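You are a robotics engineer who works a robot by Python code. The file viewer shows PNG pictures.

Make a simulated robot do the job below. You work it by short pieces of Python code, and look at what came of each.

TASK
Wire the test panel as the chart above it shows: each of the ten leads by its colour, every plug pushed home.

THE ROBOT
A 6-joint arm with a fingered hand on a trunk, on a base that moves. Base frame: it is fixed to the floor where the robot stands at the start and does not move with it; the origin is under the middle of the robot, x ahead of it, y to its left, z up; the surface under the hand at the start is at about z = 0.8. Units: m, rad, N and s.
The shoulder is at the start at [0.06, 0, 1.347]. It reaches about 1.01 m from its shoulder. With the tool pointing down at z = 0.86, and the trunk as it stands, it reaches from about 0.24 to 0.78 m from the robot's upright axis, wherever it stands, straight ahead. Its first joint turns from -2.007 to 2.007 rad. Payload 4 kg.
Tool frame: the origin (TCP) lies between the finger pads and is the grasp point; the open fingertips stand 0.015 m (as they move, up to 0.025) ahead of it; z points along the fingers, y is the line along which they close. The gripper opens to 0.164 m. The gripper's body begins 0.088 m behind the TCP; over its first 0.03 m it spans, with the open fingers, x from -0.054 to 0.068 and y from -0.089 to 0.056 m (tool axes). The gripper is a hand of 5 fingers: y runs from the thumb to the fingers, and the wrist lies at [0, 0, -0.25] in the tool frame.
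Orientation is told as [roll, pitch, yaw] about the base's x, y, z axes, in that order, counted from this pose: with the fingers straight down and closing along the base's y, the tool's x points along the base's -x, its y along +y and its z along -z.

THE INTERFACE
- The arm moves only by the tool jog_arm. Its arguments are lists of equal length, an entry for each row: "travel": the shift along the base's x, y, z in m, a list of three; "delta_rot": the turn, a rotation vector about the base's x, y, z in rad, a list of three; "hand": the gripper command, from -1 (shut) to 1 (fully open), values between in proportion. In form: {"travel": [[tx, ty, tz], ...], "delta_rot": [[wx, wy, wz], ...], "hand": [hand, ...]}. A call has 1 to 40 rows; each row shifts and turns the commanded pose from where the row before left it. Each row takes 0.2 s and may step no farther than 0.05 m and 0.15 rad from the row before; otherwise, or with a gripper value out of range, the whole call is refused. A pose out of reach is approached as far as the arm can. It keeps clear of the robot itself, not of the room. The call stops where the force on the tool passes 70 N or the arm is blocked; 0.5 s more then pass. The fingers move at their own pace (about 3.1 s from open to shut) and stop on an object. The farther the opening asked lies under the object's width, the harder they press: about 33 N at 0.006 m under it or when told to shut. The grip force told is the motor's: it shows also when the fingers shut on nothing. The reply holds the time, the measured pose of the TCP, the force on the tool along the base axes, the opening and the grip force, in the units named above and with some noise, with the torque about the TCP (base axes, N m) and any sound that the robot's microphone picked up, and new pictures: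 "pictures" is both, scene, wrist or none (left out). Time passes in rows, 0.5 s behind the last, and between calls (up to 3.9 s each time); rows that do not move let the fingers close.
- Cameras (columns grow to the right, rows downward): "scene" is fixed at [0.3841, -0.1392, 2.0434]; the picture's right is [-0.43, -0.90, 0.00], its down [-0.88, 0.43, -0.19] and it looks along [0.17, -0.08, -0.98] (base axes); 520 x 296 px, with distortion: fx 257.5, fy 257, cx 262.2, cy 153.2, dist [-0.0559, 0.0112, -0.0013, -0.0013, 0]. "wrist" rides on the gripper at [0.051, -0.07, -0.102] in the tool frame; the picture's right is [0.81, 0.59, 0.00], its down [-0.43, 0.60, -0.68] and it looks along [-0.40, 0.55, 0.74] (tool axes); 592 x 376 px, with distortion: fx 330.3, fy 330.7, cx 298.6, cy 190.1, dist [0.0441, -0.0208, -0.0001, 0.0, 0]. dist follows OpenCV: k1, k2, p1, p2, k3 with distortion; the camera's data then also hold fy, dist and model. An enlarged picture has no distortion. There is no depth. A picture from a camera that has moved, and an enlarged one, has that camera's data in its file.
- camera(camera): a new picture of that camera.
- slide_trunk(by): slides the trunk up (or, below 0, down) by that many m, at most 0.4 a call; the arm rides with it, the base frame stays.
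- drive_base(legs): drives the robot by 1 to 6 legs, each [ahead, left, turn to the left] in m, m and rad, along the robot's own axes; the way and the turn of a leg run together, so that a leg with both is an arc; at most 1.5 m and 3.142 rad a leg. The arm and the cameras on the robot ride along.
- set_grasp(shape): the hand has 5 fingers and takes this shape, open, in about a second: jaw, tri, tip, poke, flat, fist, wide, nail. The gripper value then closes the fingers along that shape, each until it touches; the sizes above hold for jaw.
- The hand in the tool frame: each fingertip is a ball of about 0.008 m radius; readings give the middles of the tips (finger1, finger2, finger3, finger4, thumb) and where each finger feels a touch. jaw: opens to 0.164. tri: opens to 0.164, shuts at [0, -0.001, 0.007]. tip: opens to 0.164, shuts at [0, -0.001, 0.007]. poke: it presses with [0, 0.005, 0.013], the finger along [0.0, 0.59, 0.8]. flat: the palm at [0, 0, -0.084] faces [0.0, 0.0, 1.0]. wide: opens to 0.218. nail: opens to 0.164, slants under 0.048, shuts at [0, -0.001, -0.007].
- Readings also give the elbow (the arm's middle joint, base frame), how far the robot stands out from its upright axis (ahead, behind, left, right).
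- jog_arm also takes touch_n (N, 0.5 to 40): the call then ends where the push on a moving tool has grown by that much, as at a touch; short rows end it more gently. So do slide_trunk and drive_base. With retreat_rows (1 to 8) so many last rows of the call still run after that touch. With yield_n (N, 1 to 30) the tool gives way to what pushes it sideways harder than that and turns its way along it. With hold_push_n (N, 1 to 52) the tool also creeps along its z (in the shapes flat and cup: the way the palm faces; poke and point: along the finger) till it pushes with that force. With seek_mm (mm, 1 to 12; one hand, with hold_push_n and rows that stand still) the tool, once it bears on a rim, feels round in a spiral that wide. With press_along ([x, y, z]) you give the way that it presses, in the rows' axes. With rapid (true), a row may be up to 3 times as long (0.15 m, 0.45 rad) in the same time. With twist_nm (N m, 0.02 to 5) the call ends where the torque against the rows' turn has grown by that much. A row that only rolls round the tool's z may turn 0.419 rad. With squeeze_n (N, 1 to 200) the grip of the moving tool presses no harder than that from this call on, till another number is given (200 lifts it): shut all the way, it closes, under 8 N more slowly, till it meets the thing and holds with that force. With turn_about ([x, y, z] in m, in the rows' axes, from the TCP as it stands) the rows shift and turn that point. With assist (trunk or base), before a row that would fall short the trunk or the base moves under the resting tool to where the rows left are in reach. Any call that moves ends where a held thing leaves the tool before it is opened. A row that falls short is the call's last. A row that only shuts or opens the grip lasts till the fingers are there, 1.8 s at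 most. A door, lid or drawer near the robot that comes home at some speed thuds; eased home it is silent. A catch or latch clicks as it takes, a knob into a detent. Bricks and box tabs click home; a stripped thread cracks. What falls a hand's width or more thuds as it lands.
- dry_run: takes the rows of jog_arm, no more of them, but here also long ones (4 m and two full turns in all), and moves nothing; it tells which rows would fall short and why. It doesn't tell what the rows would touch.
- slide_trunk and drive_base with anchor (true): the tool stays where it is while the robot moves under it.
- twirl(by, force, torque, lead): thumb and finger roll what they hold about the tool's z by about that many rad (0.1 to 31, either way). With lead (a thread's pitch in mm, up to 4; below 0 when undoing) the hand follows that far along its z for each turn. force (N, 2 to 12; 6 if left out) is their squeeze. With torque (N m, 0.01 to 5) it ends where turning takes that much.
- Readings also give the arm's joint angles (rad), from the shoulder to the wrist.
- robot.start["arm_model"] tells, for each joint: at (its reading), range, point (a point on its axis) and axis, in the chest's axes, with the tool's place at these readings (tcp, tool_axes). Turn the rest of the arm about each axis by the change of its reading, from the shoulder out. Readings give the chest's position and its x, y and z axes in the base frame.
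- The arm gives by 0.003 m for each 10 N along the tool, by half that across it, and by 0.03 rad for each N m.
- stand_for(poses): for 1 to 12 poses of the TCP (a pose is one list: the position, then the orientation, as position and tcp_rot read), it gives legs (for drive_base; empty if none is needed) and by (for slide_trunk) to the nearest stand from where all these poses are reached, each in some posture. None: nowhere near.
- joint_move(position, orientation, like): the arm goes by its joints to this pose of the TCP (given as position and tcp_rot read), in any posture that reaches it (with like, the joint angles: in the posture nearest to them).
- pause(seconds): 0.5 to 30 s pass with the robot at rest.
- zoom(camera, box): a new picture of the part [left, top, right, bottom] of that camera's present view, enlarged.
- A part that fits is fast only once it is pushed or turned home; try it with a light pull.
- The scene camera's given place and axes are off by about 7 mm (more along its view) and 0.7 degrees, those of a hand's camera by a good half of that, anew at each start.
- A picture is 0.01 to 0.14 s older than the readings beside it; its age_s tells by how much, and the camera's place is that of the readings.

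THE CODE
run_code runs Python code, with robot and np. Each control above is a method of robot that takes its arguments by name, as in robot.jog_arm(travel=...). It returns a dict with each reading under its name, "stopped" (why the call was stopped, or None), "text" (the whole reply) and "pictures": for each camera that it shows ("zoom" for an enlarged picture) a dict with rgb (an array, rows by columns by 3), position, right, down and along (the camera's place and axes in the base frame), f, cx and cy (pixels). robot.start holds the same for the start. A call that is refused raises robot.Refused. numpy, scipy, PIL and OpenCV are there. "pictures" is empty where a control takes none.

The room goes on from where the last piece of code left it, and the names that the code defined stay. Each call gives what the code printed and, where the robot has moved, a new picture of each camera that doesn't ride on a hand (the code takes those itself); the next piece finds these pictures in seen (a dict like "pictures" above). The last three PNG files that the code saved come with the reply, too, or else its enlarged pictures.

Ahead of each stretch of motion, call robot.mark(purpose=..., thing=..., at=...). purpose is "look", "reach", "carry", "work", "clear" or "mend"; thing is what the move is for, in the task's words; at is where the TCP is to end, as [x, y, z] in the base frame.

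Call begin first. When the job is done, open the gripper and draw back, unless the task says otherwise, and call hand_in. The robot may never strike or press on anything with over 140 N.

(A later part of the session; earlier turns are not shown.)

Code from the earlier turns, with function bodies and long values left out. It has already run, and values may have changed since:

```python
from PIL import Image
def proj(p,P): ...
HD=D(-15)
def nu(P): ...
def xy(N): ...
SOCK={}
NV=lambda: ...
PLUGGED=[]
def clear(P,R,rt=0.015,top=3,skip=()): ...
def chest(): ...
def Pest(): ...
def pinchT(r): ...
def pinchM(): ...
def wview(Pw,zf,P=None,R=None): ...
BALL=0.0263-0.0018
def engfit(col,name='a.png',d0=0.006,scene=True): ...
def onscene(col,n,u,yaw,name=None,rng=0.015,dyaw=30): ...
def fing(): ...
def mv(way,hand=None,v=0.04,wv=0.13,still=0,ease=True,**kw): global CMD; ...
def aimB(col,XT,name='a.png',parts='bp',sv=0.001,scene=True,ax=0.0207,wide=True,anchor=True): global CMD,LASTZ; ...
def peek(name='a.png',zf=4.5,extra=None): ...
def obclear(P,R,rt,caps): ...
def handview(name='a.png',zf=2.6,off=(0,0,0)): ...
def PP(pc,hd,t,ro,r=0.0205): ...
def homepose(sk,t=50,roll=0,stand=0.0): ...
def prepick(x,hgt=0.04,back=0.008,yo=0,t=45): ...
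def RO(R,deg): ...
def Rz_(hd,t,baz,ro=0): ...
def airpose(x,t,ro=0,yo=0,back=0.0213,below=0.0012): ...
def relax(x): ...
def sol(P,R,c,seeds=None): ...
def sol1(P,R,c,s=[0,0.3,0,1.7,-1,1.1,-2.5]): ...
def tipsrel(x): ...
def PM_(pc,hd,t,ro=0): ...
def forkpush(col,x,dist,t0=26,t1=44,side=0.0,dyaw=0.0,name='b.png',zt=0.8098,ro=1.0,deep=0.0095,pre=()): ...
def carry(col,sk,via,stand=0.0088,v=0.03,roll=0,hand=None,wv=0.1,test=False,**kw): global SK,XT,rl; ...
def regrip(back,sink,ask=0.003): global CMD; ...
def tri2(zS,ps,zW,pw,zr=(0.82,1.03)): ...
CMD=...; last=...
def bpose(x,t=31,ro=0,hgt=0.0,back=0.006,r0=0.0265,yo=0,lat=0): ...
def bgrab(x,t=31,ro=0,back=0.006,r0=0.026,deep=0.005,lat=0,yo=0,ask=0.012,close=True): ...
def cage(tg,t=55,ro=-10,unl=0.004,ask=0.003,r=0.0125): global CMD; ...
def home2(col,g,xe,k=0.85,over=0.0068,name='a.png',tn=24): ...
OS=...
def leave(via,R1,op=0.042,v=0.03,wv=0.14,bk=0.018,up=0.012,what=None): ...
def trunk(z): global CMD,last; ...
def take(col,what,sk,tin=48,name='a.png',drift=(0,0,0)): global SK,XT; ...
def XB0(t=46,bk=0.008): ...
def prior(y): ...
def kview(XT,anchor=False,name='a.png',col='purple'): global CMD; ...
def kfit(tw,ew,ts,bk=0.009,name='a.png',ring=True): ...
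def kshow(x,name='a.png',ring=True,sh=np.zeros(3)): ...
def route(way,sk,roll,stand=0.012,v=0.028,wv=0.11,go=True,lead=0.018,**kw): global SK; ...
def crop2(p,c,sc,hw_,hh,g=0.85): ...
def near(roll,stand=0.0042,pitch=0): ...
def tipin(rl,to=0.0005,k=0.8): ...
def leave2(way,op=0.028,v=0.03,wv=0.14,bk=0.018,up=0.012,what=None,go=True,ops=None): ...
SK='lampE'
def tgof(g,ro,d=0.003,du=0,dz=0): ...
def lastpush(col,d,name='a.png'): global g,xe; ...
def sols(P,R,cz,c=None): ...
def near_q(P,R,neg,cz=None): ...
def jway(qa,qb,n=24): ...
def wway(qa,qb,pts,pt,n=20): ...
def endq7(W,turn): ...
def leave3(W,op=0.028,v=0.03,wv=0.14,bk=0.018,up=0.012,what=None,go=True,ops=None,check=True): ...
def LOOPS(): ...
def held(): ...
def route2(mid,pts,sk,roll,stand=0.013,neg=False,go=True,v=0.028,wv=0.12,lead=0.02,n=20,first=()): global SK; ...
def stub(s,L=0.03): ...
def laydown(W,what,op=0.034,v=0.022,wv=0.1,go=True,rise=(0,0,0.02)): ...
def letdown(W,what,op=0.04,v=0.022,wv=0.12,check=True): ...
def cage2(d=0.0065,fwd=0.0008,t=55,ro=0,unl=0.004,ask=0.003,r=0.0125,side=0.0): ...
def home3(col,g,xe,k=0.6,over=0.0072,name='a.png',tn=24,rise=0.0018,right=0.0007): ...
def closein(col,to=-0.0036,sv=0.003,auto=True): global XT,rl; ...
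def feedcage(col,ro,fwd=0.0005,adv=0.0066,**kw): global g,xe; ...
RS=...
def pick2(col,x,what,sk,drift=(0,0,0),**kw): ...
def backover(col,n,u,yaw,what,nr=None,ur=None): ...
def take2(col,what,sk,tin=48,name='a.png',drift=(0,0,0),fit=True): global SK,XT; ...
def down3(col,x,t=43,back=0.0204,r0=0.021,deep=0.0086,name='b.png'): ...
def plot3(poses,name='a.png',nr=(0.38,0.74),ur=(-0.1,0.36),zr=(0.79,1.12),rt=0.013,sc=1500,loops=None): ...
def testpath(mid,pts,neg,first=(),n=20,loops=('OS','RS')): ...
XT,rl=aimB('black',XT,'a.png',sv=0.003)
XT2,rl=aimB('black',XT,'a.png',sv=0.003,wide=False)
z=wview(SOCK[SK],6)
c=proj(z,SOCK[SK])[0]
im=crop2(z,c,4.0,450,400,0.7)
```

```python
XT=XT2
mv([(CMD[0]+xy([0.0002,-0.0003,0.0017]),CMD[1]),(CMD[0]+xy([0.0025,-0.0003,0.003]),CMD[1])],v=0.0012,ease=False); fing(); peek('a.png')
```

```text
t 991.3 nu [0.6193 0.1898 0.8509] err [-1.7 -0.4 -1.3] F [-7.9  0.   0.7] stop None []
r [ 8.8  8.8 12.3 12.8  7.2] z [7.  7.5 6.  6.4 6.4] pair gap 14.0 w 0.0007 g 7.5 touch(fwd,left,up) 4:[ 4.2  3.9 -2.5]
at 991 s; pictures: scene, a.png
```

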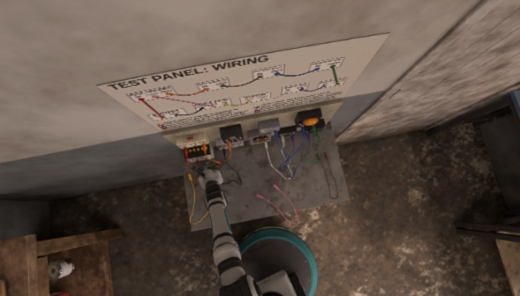

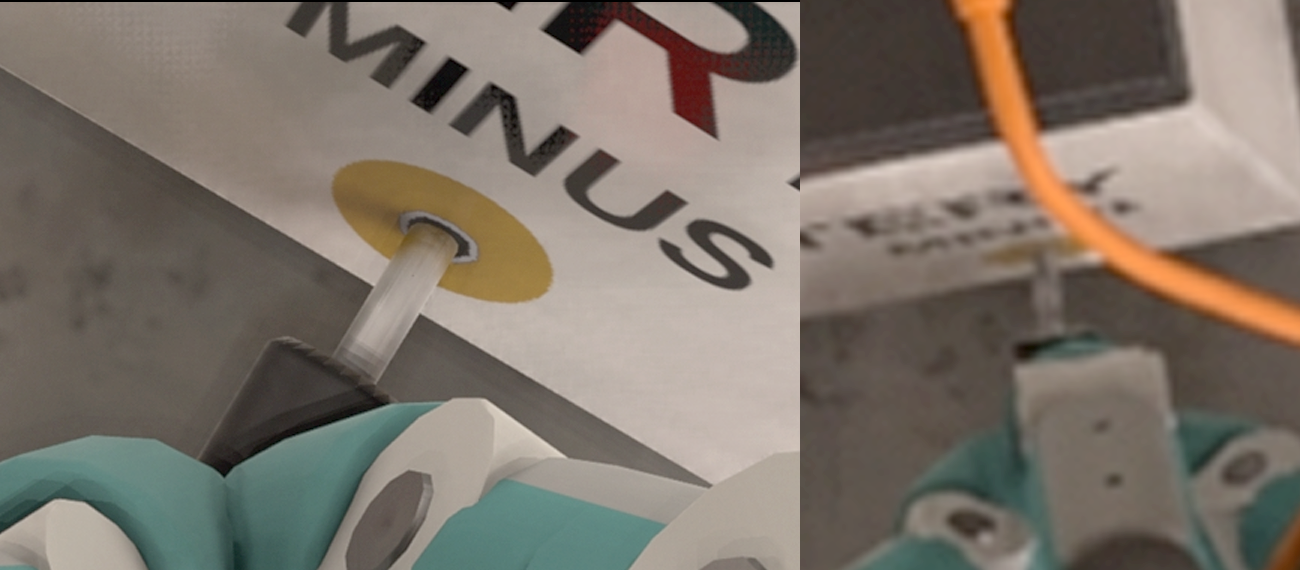

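```python
mv([(CMD[0]+xy([-0.0032,0,-0.0005]),CMD[1])],v=0.0012,ease=False); fing()
XT2,rl=aimB('black',XT,'a.png',sv=0.003,wide=False); print('t_in',np.degrees(np.arcsin(XT2[5])))
z=wview(SOCK[SK],6); c=proj(z,SOCK[SK])[0]; im=crop2(z,c,4.0,450,400,0.7); Image.fromarray(im).save('b.png')
```

```text
t 992.4 nu [0.6184 0.1886 0.8514] err [ 0.5 -1.6 -0.3] F [-2.2  0.7  0.2] stop None []
r [ 8.8  8.8 12.1 12.1  7.2] z [7.  7.5 6.2 6.3 6.4] pair gap 14.6 w 0.0007 g 8.1 touch(fwd,left,up) 
cands [(np.float64(35.3), [-2.6, 3.6])]
ring [-1.1 -0.1 -0.5] 86 scene [0. 0. 0.] 0.31 | ball rel [ 0.4 -0.  -2.6] yaw -2.5 pitch 3.1 pinch [-20.5  -0.8   2.1] [40, 34] 0.28 [0.5 0.3 1.4 0.3 1.3] sh [-0.1  0.6  0.1]
t_in 39.08817983513854
at 992 s; pictures: scene, a.png, b.png
```

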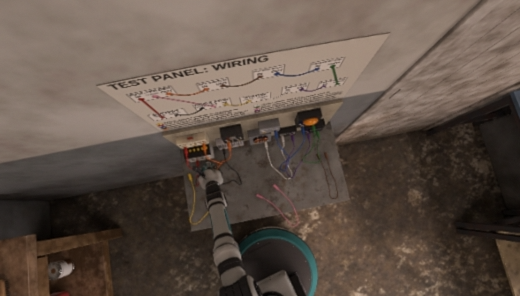

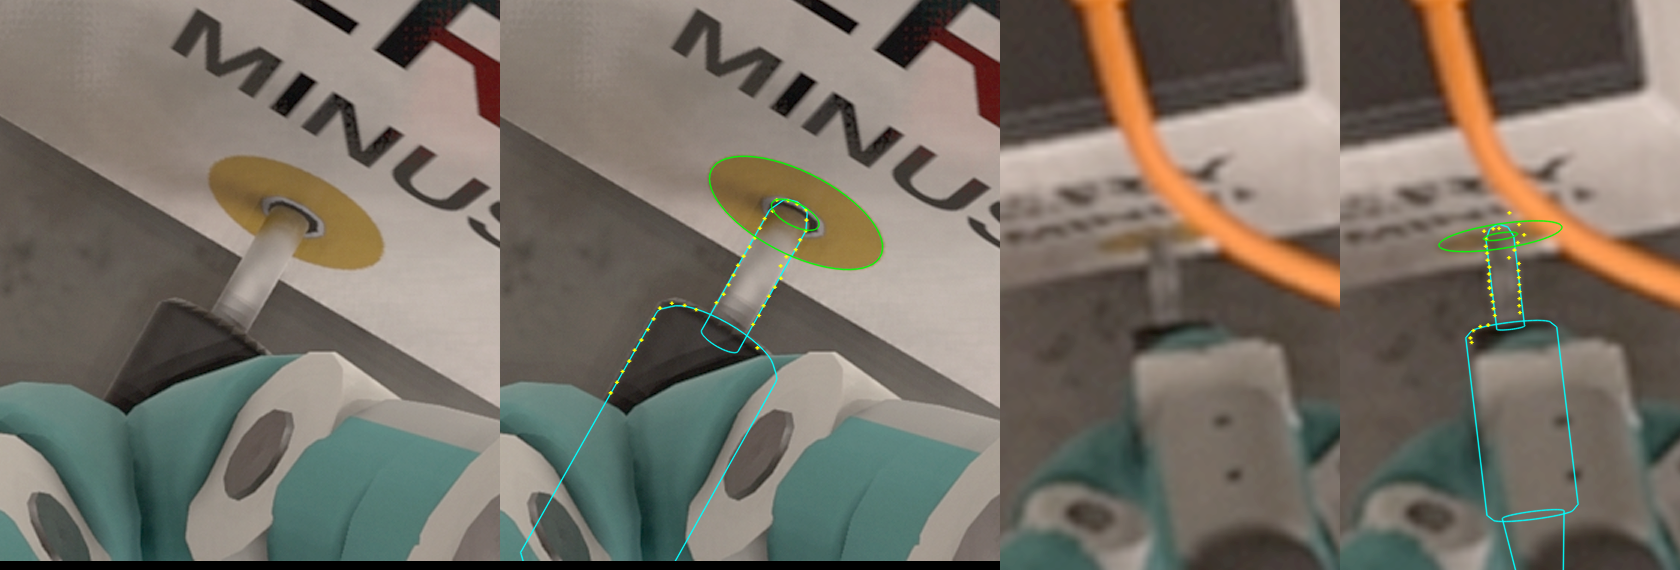

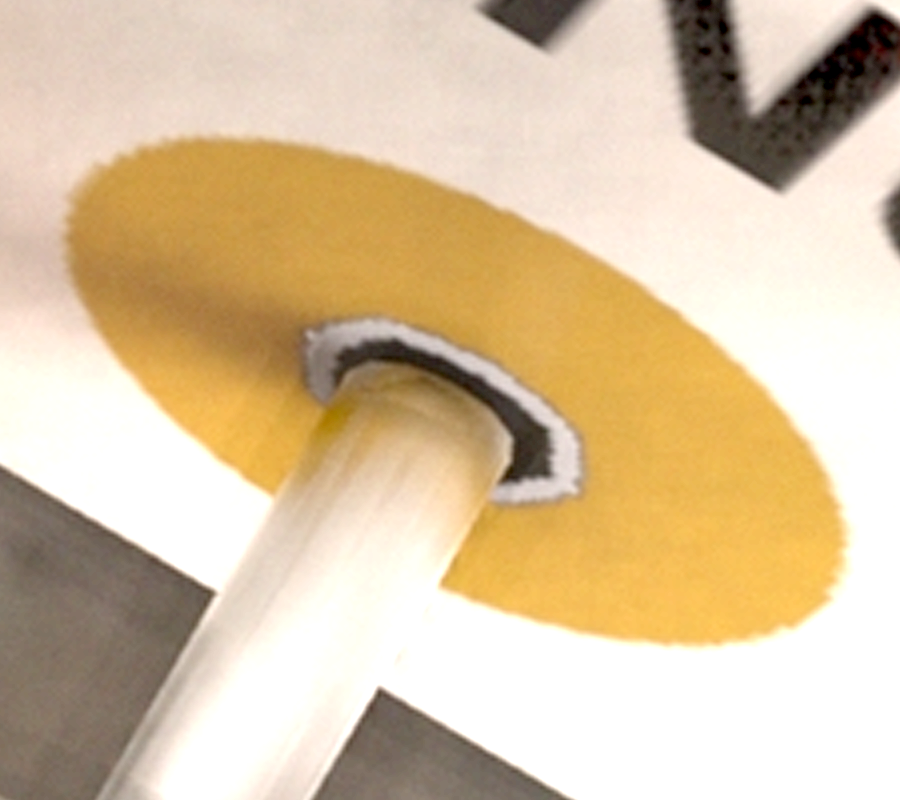

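```python
XT=XT2
mv([(CMD[0]+xy([-0.0019,0,0.0]),CMD[1])],v=0.0012,ease=False); fing()
XT2,rl=aimB('black',XT,'a.png',sv=0.003,wide=False); print('t_in',np.degrees(np.arcsin(XT2[5])))
z=wview(SOCK[SK],6); c=proj(z,SOCK[SK])[0]; im=crop2(z,c,4.0,450,400,0.7); Image.fromarray(im).save('b.png')
```

```text
t 993.0 nu [0.6163 0.1883 0.8513] err [-0.7 -2.  -0.9] F [0.9 0.  1.1] stop None []
r [ 9.6  8.8 12.3 12.1  7.2] z [7.1 7.5 4.8 6.3 6.4] pair gap 14.1 w 0.0007 g 8.0 touch(fwd,left,up) 
cands [(np.float64(37.4), [-1.1, 13.5])]
ring [ 0.1 -0.   0. ] 86 scene [0. 0. 0.] 0.3 | ball rel [-2.3 -0.3  2.6] yaw -1.2 pitch 13.6 pinch [-20.8  -0.1   5.2] [43, 34] 0.32 [0.4 0.3 1.2 0.3 1.4] sh [ 0.2 -0.6 -0.1]
t_in 29.21734109395928
at 993 s; pictures: scene, a.png, b.png
```

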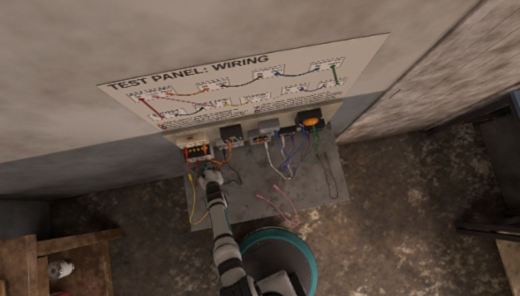

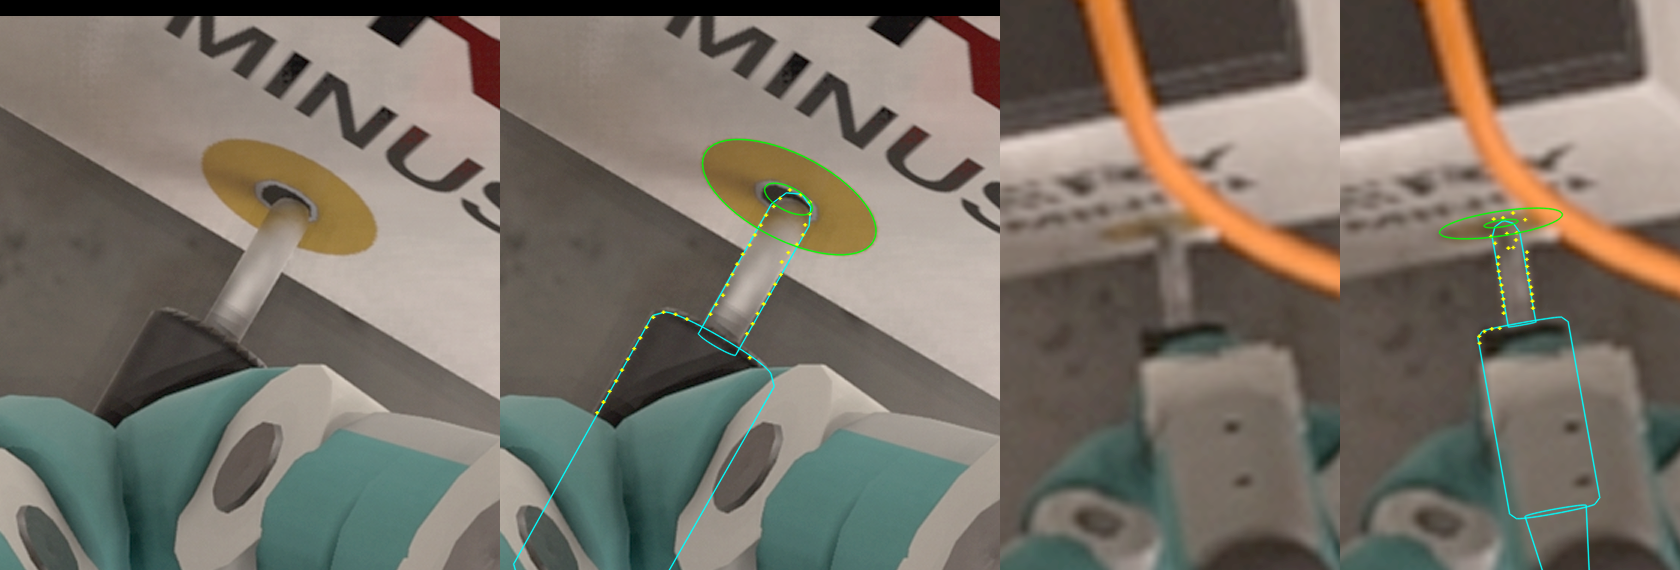

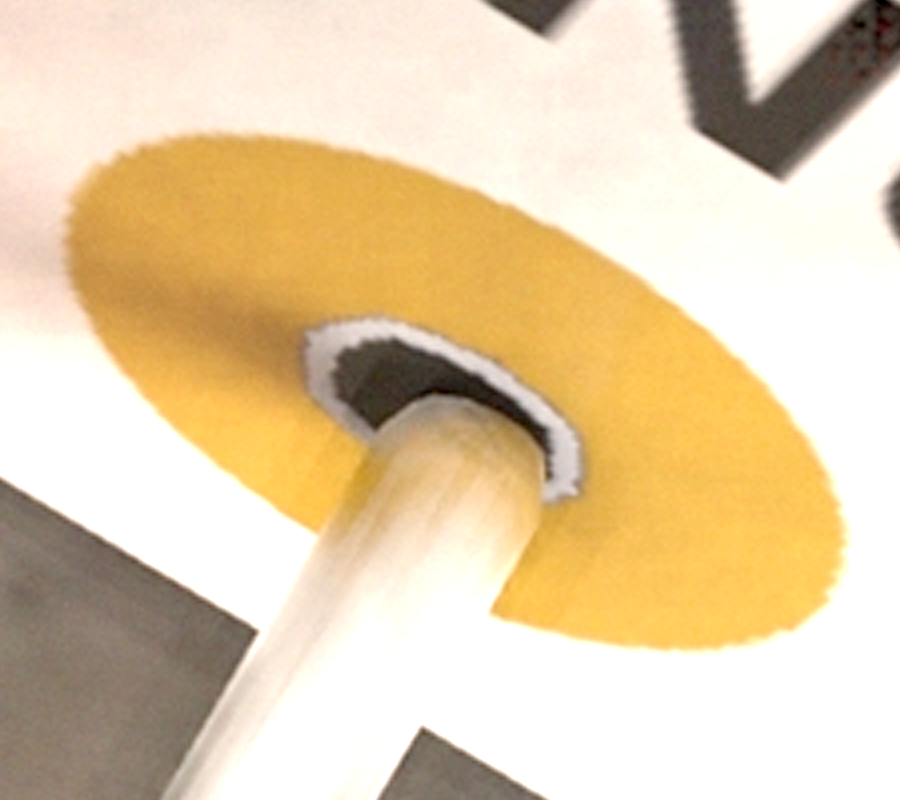

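```python
def tipzoom(name='b.png',g=0.6):
    z=wview(SOCK[SK],6); c=proj(z,SOCK[SK])[0]; im=crop2(z,c,4.0,450,400,g); Image.fromarray(im).save(name); return z
mv([(CMD[0]+xy([0.0002,0.0008,0.0]),CMD[1]),(CMD[0]+xy([0.0014,0.0008,0.0]),CMD[1])],v=0.0012,ease=False); fing(); tipzoom()
```

```text
t 993.9 nu [0.6174 0.1891 0.8527] err [-0.7 -1.2  0.9] F [-0.5  0.4  0.1] stop None []
r [ 9.6  8.8 13.  12.1  7.2] z [7.1 7.5 6.7 6.3 6.4] pair gap 14.7 w 0.0017 g 7.8 touch(fwd,left,up)
at 994 s; pictures: scene, b.png
```

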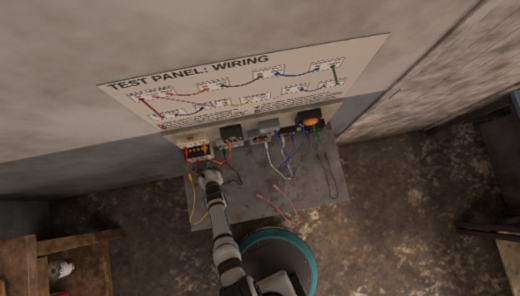

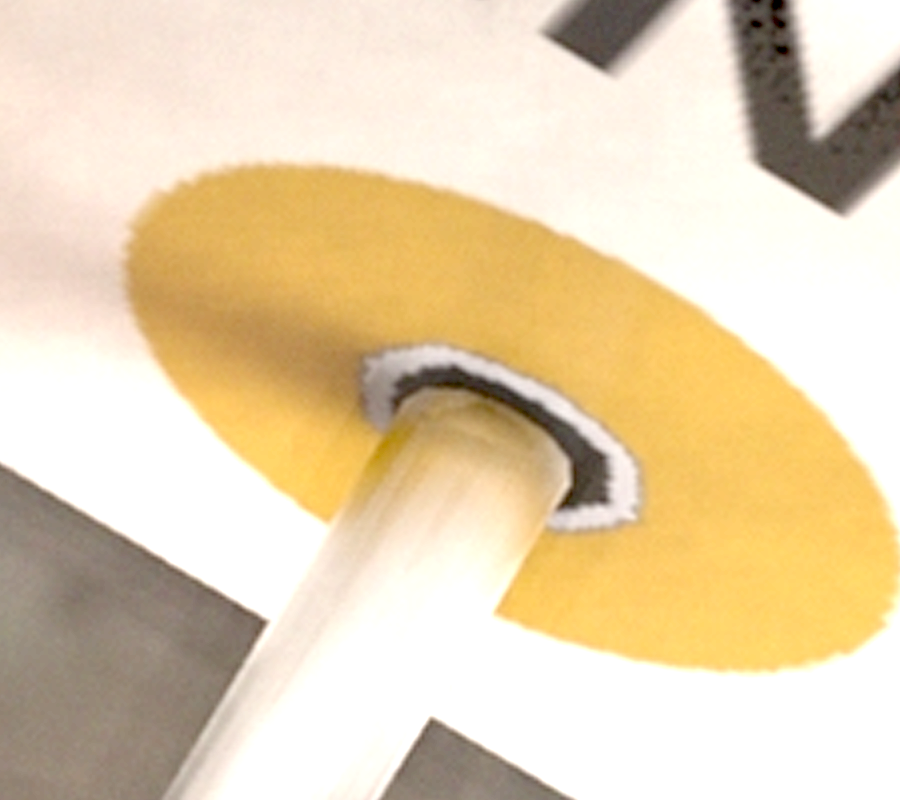

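```python
print(np.round(nu(Pest()[0]+CMD[1]@pinchM()-SOCK[SK])*1000,1))
mv([(CMD[0]+xy([0.0006,0.0,0.003]),CMD[1]),(CMD[0]+xy([0.003,0.0,0.004]),CMD[1])],v=0.0014,ease=False); fing(); tipzoom(); peek('a.png')
print(np.round(nu(Pest()[0]+CMD[1]@pinchM()-SOCK[SK])*1000,1))
```

```text
[-46.3  -0.1  -3. ]
t 995.2 nu [0.6185 0.1898 0.8549] err [-2.3 -0.  -1.2] F [-6.   0.7 -1.3] stop None []
r [ 9.6  8.8 13.  12.1  7.2] z [7.1 7.5 6.  6.3 6.4] pair gap 14.2 w 0.0008 g 7.8 touch(fwd,left,up) 
[-45.7   0.9  -0.6]
at 995 s; pictures: scene, b.png, a.png
```

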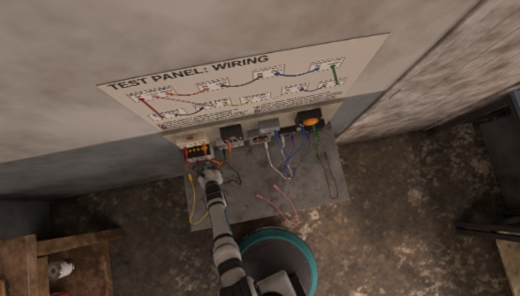

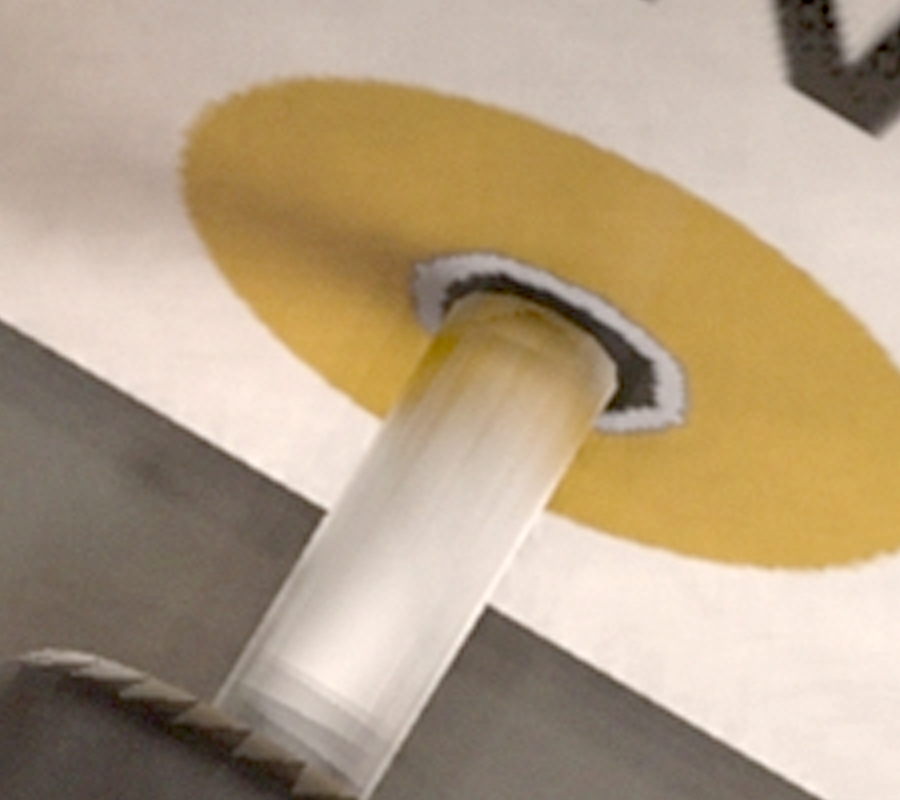

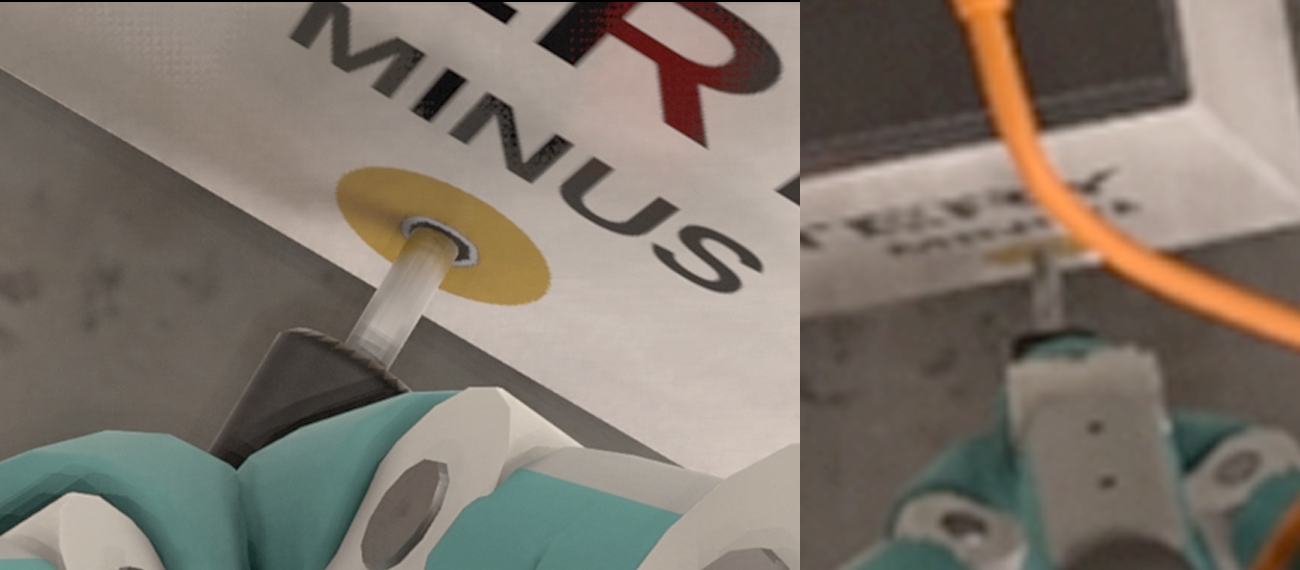

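```python
g,xe=engfit('black','a.png',0.0105)
r=robot.camera(camera='scene'); print(last['text'])
print(PIN if 'PIN' in globals() else None,BALL)
```

```text
gap 11.8 yaw -4.1 pitch 1.7 pinch rel [-45.1   2.   -0.5] ring [-0.5 -1.2 -0.1] 85 [12, 3] [0.3 0.2 1.1 0.7 2.5]
time_s: 995.2
position: [0.647, 0.0302, 0.8553]
tcp_rot: [-0.53, 0.592, 2.327]
contact_force: [-5.6, 2.2, -1.3]
ft_torque: [0.05, 0.1, 0.04]
width: 0.0008
grasp_force: 7.8
shape: jaw
fingertips: [[0.0093, -0.0022, 0.0071], [0.0035, 0.0081, 0.0075], [-0.0082, 0.0101, 0.006], [-0.0115, -0.0037, 0.0063], [0.0002, -0.0072, 0.0064]]
joint angles: [-0.024, 0.478, 0.0, 1.983, 0.19, -0.094, 2.047]
elbow: [0.1839, 0.0223, 1.323]
joints allow a turn about the tool's z of: [1.047, -5.236]
trunk travel left (down, up): [-0.557, 0.433]
robot x, y, heading: [-0.0742, 0.0161, -0.0]
stands out: [0.741, 0.336, 0.308, 0.308]
chest position: [-0.0707, 0.0189, 1.0299]
chest axes: [[1.0, 0.0, -0.0012], [0.0, 1.0, -0.001], [0.0012, 0.001, 1.0]]
None 0.0245
at 995 s; pictures: a.png
```

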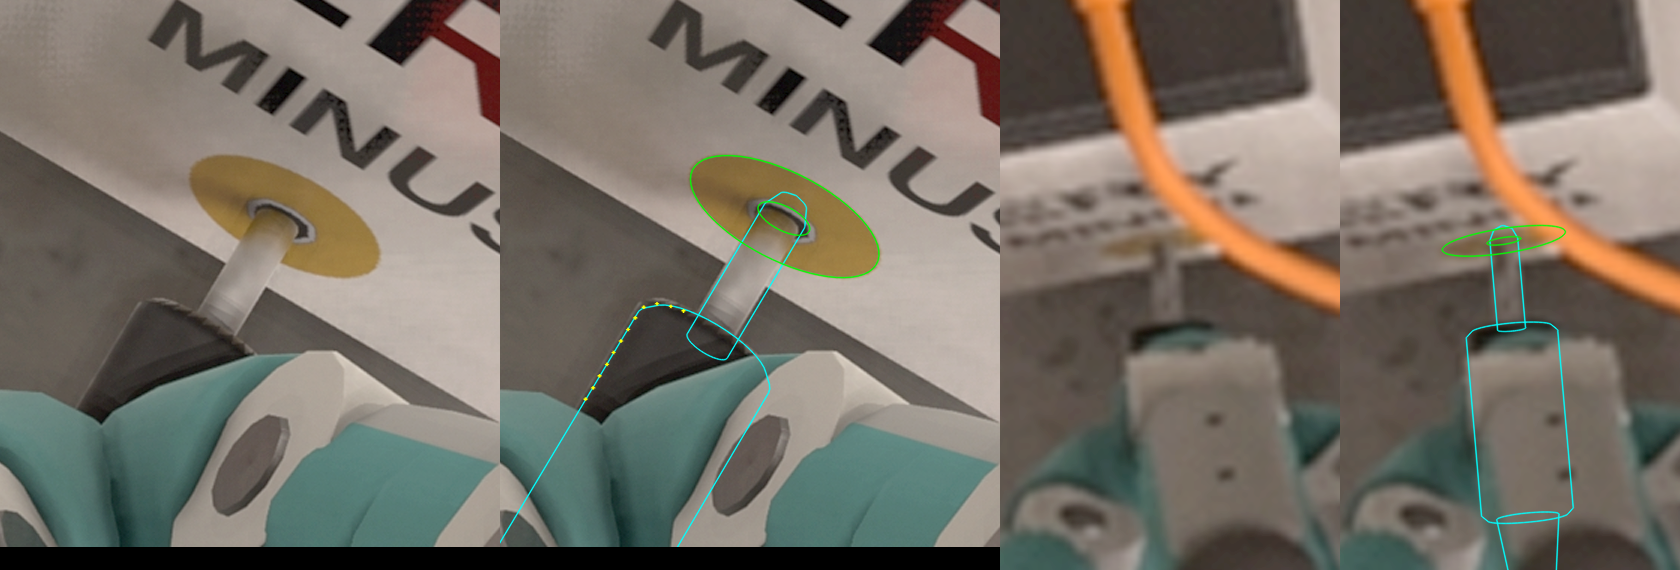

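```python
mv([(CMD[0]+xy([0.0008,-0.0018,0.0003]),CMD[1]),(CMD[0]+xy([0.0044,-0.0022,0.0008]),CMD[1])],v=0.0018,ease=False); fing(); print(last['ft_torque'])
g,xe=engfit('black','a.png',0.008)
```

```text
t 996.2 nu [0.6212 0.188  0.8555] err [-4.   0.3 -1.5] F [-9.4  0.6 -1.1] stop None []
r [ 9.6  8.7 13.  11.8  6.6] z [7.1 7.4 6.  5.6 7.1] pair gap 14.7 w 0.0008 g 7.9 touch(fwd,left,up) 4:[ 4.8  4.2 -3.5]
[0.06, 0.17, 0.09]
gap 3.7 yaw -3.0 pitch 1.9 pinch rel [-43.1   0.8   0.2] ring [ 0.2 -1.7  0.3] 84 [9, 8] [0.4 0.2 0.8 0.7 2.7]
at 996 s; pictures: scene, a.png
```

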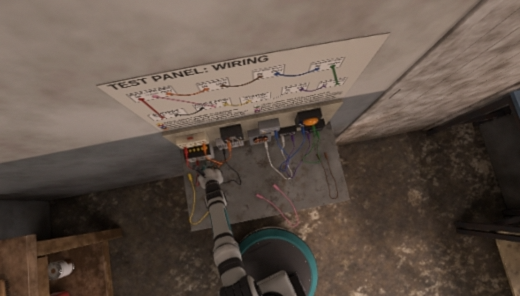

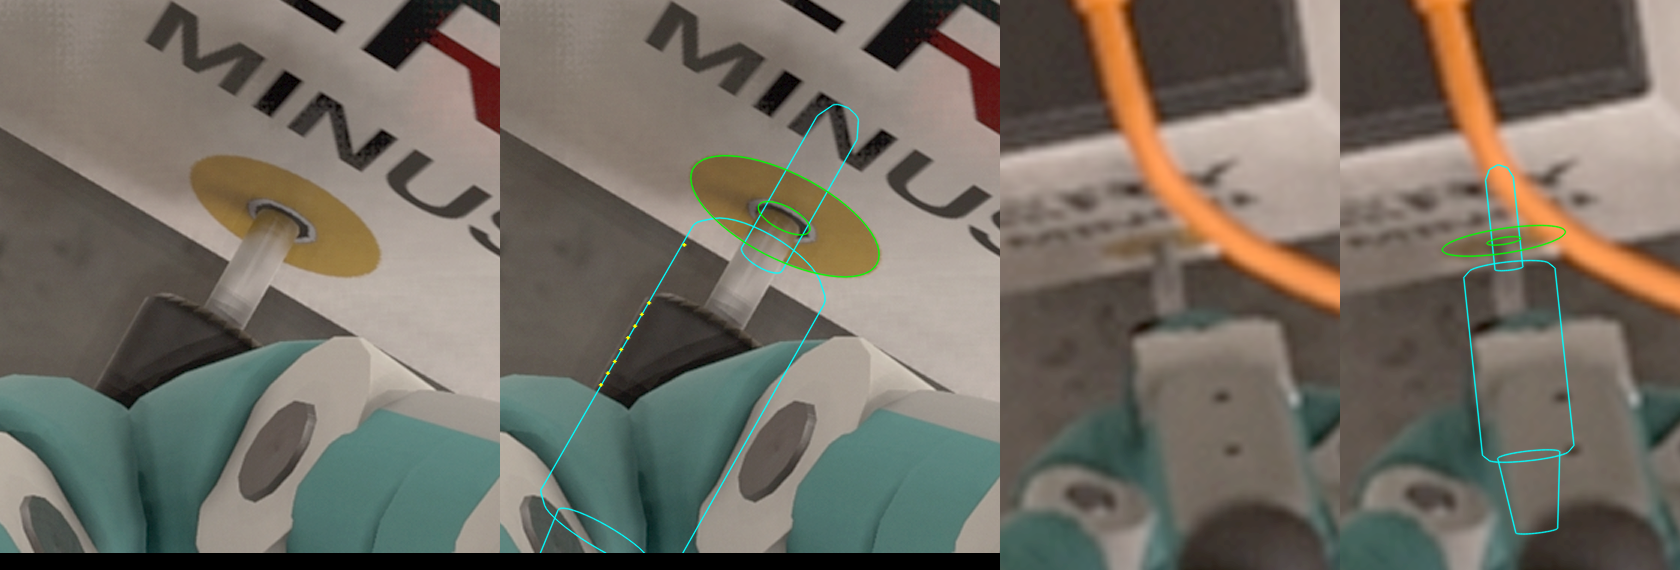

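```python
mv([(CMD[0]+xy([0.0005,-0.0012,0.0008]),CMD[1]),(CMD[0]+xy([0.0036,-0.0016,0.0011]),CMD[1])],v=0.0016,ease=False); fing(); print(last['ft_torque'])
g,xe=engfit('black','a.png',0.0095); handview('b.png')
```

```text
t 997.8 nu [0.6247 0.1867 0.8564] err [-4.1  0.7 -1.7] F [-10.2   0.5  -0.3] stop None []
r [ 9.2  8.7 13.  11.8  6.6] z [6.8 7.4 6.  5.6 7.1] pair gap 14.7 w 0.0006 g 7.6 touch(fwd,left,up) 4:[ 4.2  4.  -3.3]
[0.06, 0.15, 0.06]
gap 5.7 yaw 0.2 pitch 2.0 pinch rel [-39.   -1.2   1.5] ring [-0.5 -1.  -0.1] 85 [13, 4] [0.3 0.2 0.9 0.9 2.7]
at 998 s; pictures: scene, a.png, b.png
```

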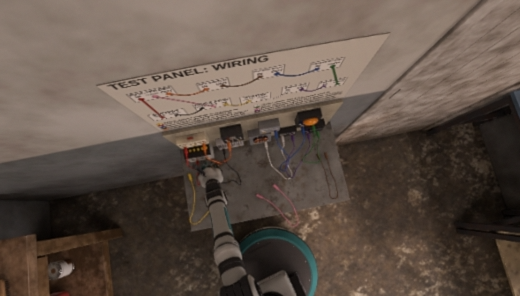

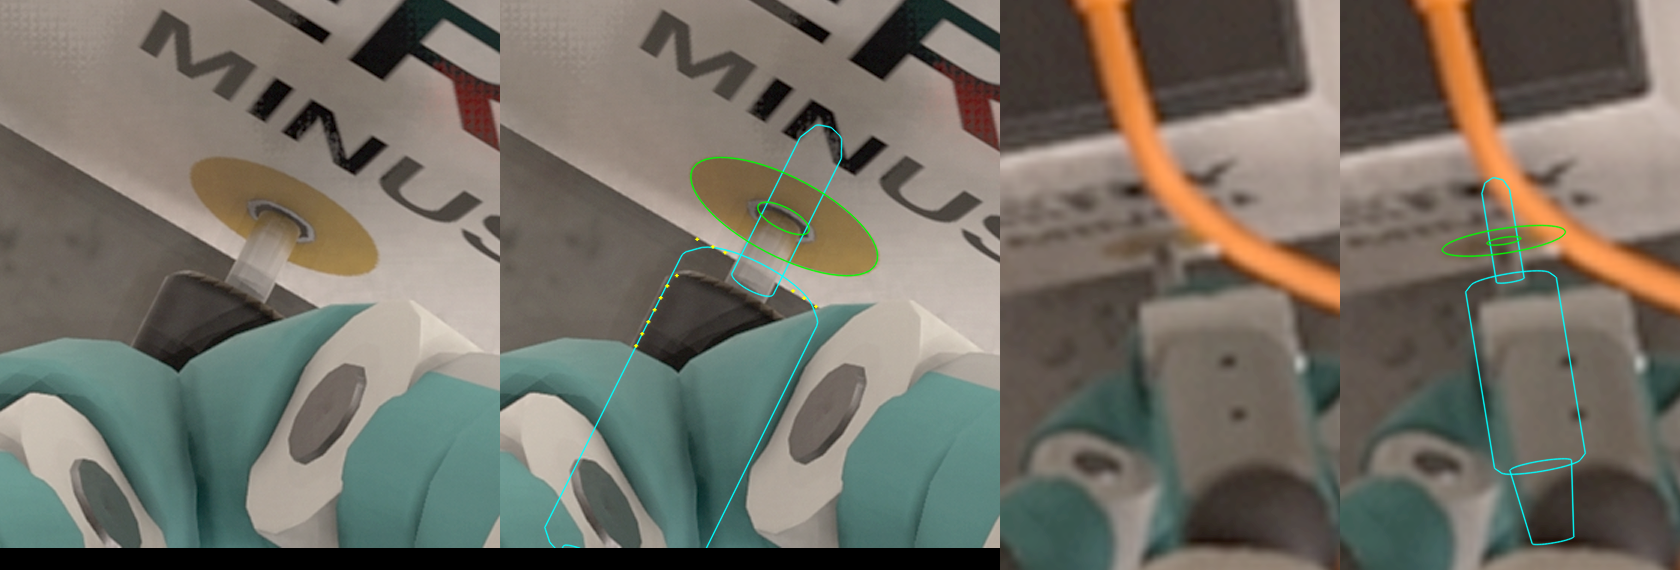

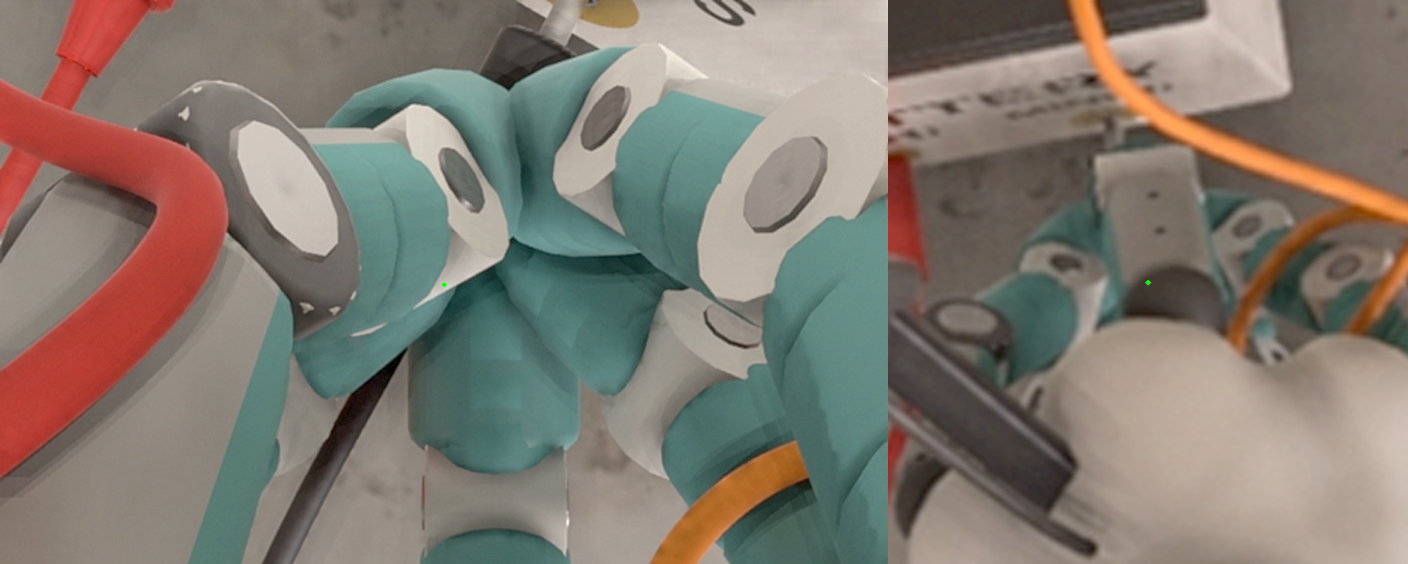

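```python
ok=cage2(d=0.008,fwd=-0.0003,ro=13,side=0.0005); g,xe=engfit('black','a.png',0.0078); print(last['joint angles'])
```

```text
clear [(14.5, 'plug_bat+', 'f5.0'), (14.8, 'bat', 'f1.0')] [('BS', 263.7), ('OS', -4.2), ('GS', 361.4), ('VS', 299.5), ('RS', 5.3)]
t 1000.7 nu [0.6204 0.188  0.8505] F [-1.2 -0.5  0.9] stop None []
r [11.1  9.5 12.1 12.9 10.6] z [6.8 7.6 6.5 6.4 5.6] pair gap 16.1 w 0.0055 g 6.7 touch(fwd,left,up) 2:[ 9.2 -5.2  7. ] 3:[ 1.6 -1.3  2.1] 4:[2.4 3.4 1.6] 5:[9.  5.9 7.1]
gap 3.4 yaw 0.4 pitch 0.4 pinch rel [-40.1   1.1  -4.9] ring [-0.4 -1.5 -0. ] 80 [10, 19] [0.3 0.2 0.7 0.8 2.4]
[-0.065, 0.522, 0.0, 2.077, 0.304, -0.45, 1.972]
at 1001 s; pictures: scene, a.png
```

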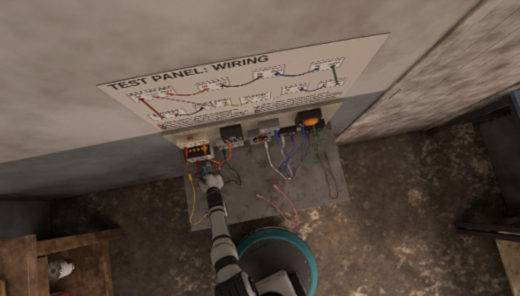

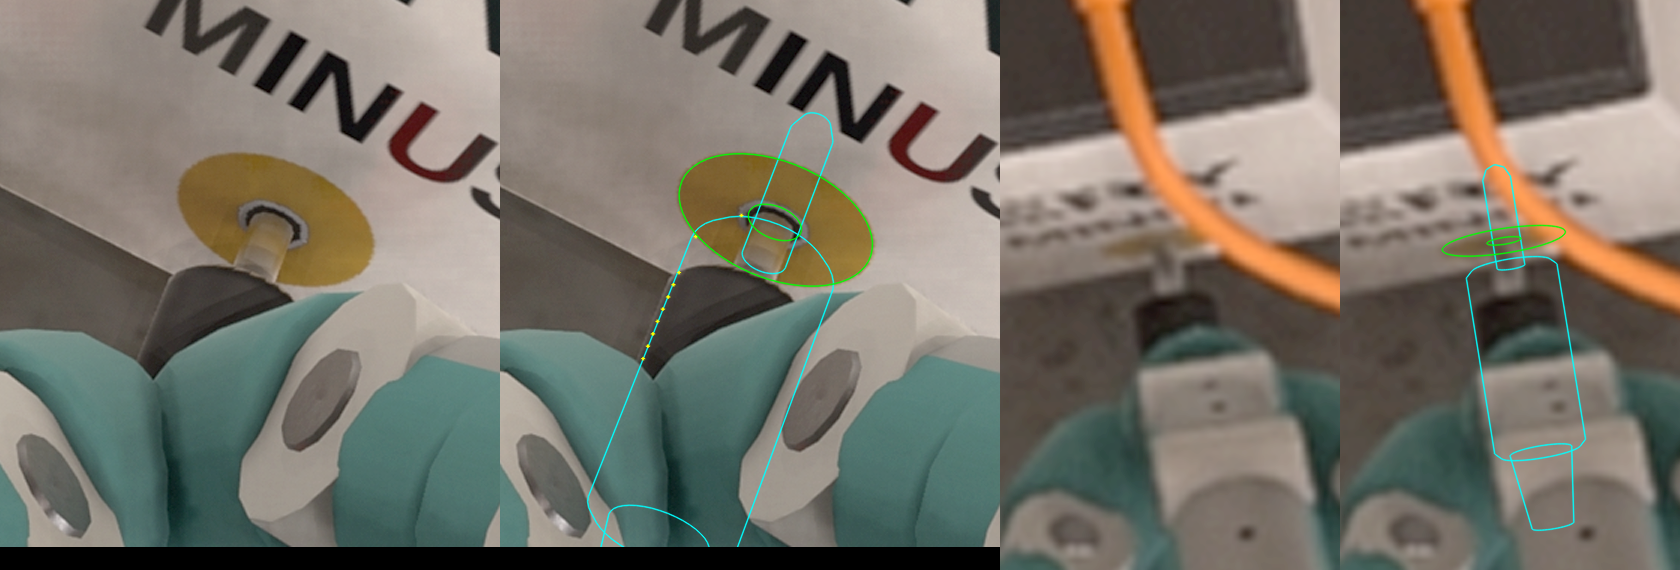

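```python
sn,g,xe=home3('black',0.0078,xe); print(sn,PLUGGED)
```

```text
t 1002.1 nu [0.6287 0.1892 0.851 ] err [-6.6  2.  -1.3] F [-16.6   0.3   3.4] stop None ['heard: snap']
r [ 9.1 10.9 12.1 13.1  9.7] z [6.3 7.2 6.5 8.2 6.4] pair gap 16.7 w 0.0038 g 8.2 touch(fwd,left,up) 2:[ 8.3 -5.4  7.6] 3:[ 0.6 -3.1  2. ] 4:[1.3 2.6 1.7] 5:[8.7 4.8 7.2]
t 1003.0 nu [0.6276 0.1876 0.8517] err [ 3.7  0.4 -1.2] F [2.6 0.8 1.6] stop None []
r [ 9.1  9.4 11.6 12.   9.7] z [6.3 7.2 7.  7.8 6.4] pair gap 16.7 w 0.0036 g 8.2 touch(fwd,left,up) 2:[ 8.1 -5.2  6.4] 3:[-0.2 -2.9  2.3] 4:[1.1 3.2 2. ] 5:[8.5 6.3 6.1]
gap -0.8 yaw 1.9 pitch -0.9 pinch rel [-31.4   0.   -3.2] ring [-0.4 -1.2 -0. ] 43 [15, 20] [0.2 0.2 0.6 1.3 2.6]
True ['coilE', 'spaI', 'lampI', 'flaO', 'keyI', 'fusO', 'staP', 'spaO', 'lampE', 'regE', 'bat+', 'fusI', 'coilI', 'bat-']
at 1003 s; pictures: scene, a.png
```

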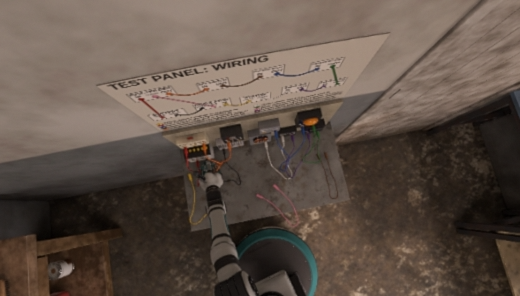

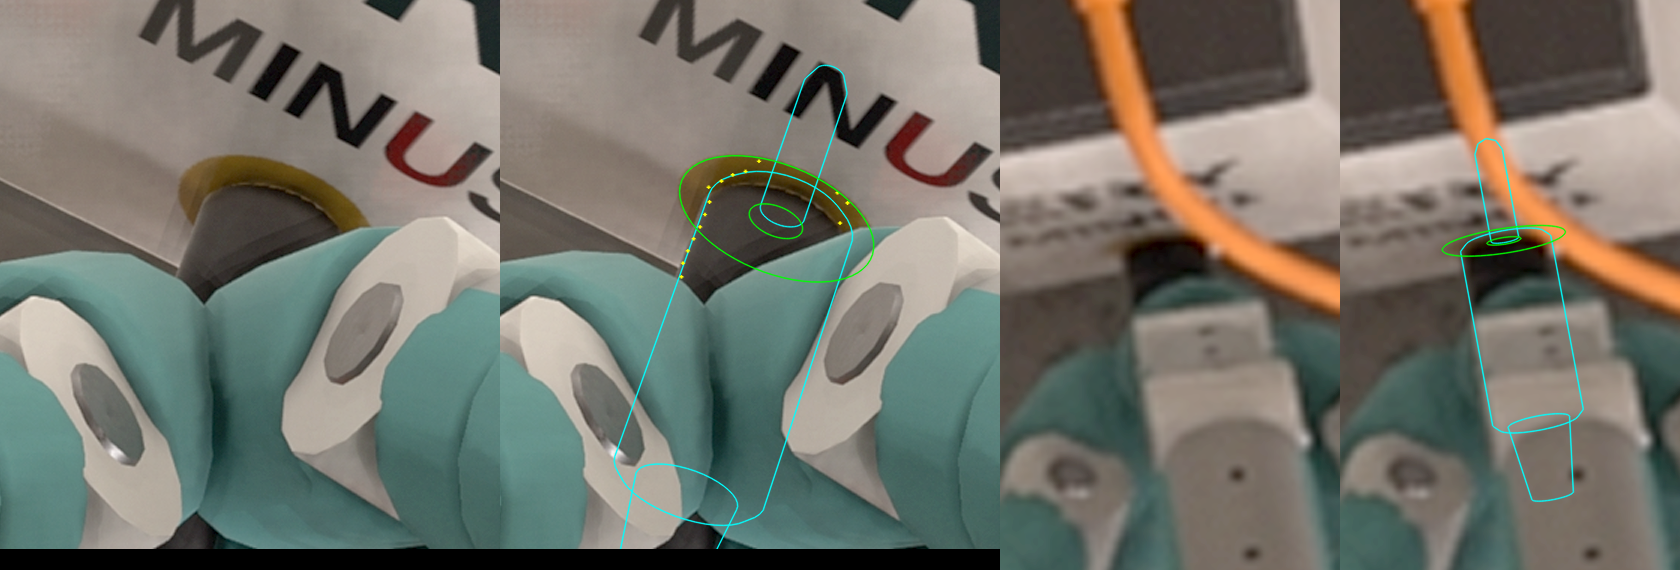

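```python
xp2=onscene('pink',.474,-.102,35,'a.png'); xp1=onscene('pink',.447,-.017,55,'b.png')
for nm_,x in (('p2',xp2),('p1',xp1)):
    x=x[0] if isinstance(x,tuple) else x
    print(nm_,np.round(nu(x[:3]),4),np.degrees(x[3]-HD),[np.round(q,2) for q in sols(*prepick(x,0.035,0.008,0,43),chest()[2])])
for ro in (30,45):
    P,R=homepose('regO',50,ro); print(ro,[np.round(q,2) for q in sols(P,R,chest()[2])],clear(P,R,0.013,3),[(k,obclear(P,R,0.013,S)) for k,S in LOOPS().items() if k in('OS','BS')])
```

```text
pink nu [ 0.4739 -0.1016  0.8068] yaw 34.6 [75] 1.12 [0.2 0.1 0.4 0.5 1.7]
pink nu [ 0.4461 -0.0163  0.8067] yaw 50.7 [75] 1.21 [0.2 0.1 0.4 0.5 1.7]
p2 [ 0.4739 -0.1016  0.8068] 34.6196967529078 [array([ 0.85,  0.3 ,  0.  ,  2.25,  1.26,  0.73, -0.36]), array([ 0.85,  0.3 ,  0.  ,  2.25, -1.89, -0.73,  2.78])]
p1 [ 0.4461 -0.0163  0.8067] 50.707144732428276 [array([ 0.74,  0.27,  0.  ,  2.3 ,  1.17,  0.82, -0.43]), array([ 0.74,  0.27,  0.  ,  2.3 , -1.98, -0.82,  2.71])]
30 [array([ 0.33,  0.54,  0.  ,  1.98,  2.2 ,  0.48, -0.  ]), array([ 0.33,  0.54,  0.  ,  1.98, -0.94, -0.48,  3.14])] [(1.5, 'fins', 'f1.1'), (3.8, 'plug_keyI', 'cam'), (8.3, 'reg', 'f1.0')] [('BS', (121.9, 'palm')), ('OS', (-1.2, 'cam'))]
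45 [array([0.4 , 0.61, 0.  , 1.95, 2.1 , 0.71, 0.22]), array([ 0.4 ,  0.61,  0.  ,  1.95, -1.04, -0.71, -2.92])] [(4.9, 'fins', 'f1.1'), (8.3, 'reg', 'f1.0'), (14.6, 'plug_regE', 'f4.0')] [('BS', (95.3, 'wrist')), ('OS', (35.5, 'cam'))]
at 1003 s; pictures: a.png, b.png
```

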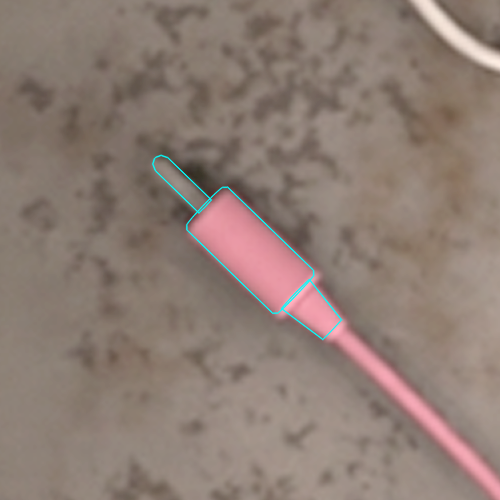

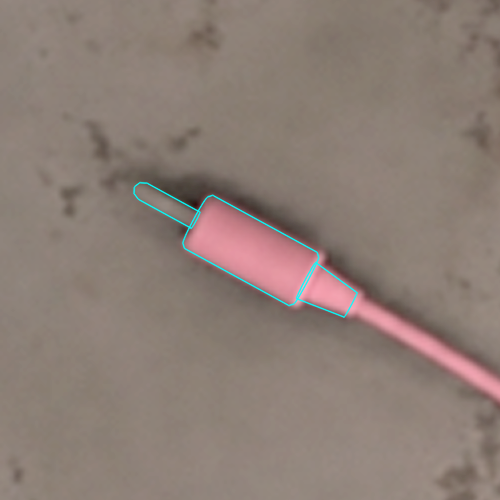

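```python
xp2=xp2[0]; xp1=xp1[0]
A=PP((.505,.178,.875),0,52,13); B=prepick(xp2,0.035,0.008,0,43)
qa=near_q(*A,True); qb=near_q(*B,False); W1,Q=wway(qa,qb,[(.478,.14,.882),(.468,.05,.885),(.46,-.05,.872)],pinchT(0.0205),16)
print(np.round(Q.min(0),2),np.round(Q.max(0),2))
for (P,R) in W1[::2]: print(np.round(nu(P+R@pinchT(0.0205)),3),np.round(nu(R[:,2]),2),clear(P,R,0.022,1),obclear(P,R,0.022,OS),obclear(P,R,0.022,RS))
leave3([A]+W1,op=0.03,what='pink plug',go=False,check=False)
```

```text
[-0.09  0.03  0.    2.25  0.44 -0.33 -0.36] [0.85 0.3  0.   2.44 1.26 0.73 1.78]
[0.494 0.162 0.878] [ 0.76  0.12 -0.64] [(63.3, 'table', 'f3.1')] (36.7, 'f1.0') (33.6, 'f5.1')
[0.477 0.128 0.882] [ 0.71  0.09 -0.7 ] [(71.9, 'table', 'f3.0')] (58.1, 'f1.0') (63.6, 'f5.1')
[0.472 0.09  0.884] [ 0.65  0.08 -0.76] [(73.3, 'table', 'f4.0')] (77.5, 'f5.0') (96.0, 'f5.1')
[0.468 0.051 0.885] [ 0.59  0.09 -0.8 ] [(74.3, 'table', 'f4.0')] (99.1, 'f1.1') (131.8, 'f5.1')
[0.465 0.012 0.88 ] [ 0.54  0.13 -0.83] [(69.5, 'table', 'f4.0')] (113.9, 'f1.2') (167.5, 'f5.2')
[ 0.462 -0.027  0.875] [ 0.52  0.19 -0.83] [(64.8, 'table', 'f4.0')] (136.2, 'f1.2') (206.3, 'f5.2')
[ 0.458 -0.064  0.866] [ 0.51  0.27 -0.82] [(55.8, 'table', 'f4.0')] (167.3, 'f1.2') (245.9, 'f5.1')
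[ 0.453 -0.1    0.85 ] [ 0.54  0.35 -0.77] [(40.4, 'table', 'f3.0')] (204.9, 'f1.2') (283.6, 'f5.1')
clear (27.0, 'bat', 'f1.0') [('BS', (44.9, 'f2.1')), ('OS', (-8.4, 'f2.0')), ('GS', (89.1, 'f2.2')), ('VS', (67.3, 'f3.1')), ('RS', (0.6, 'f5.2'))]
at 1003 s; pictures: none, as the robot has not moved
```

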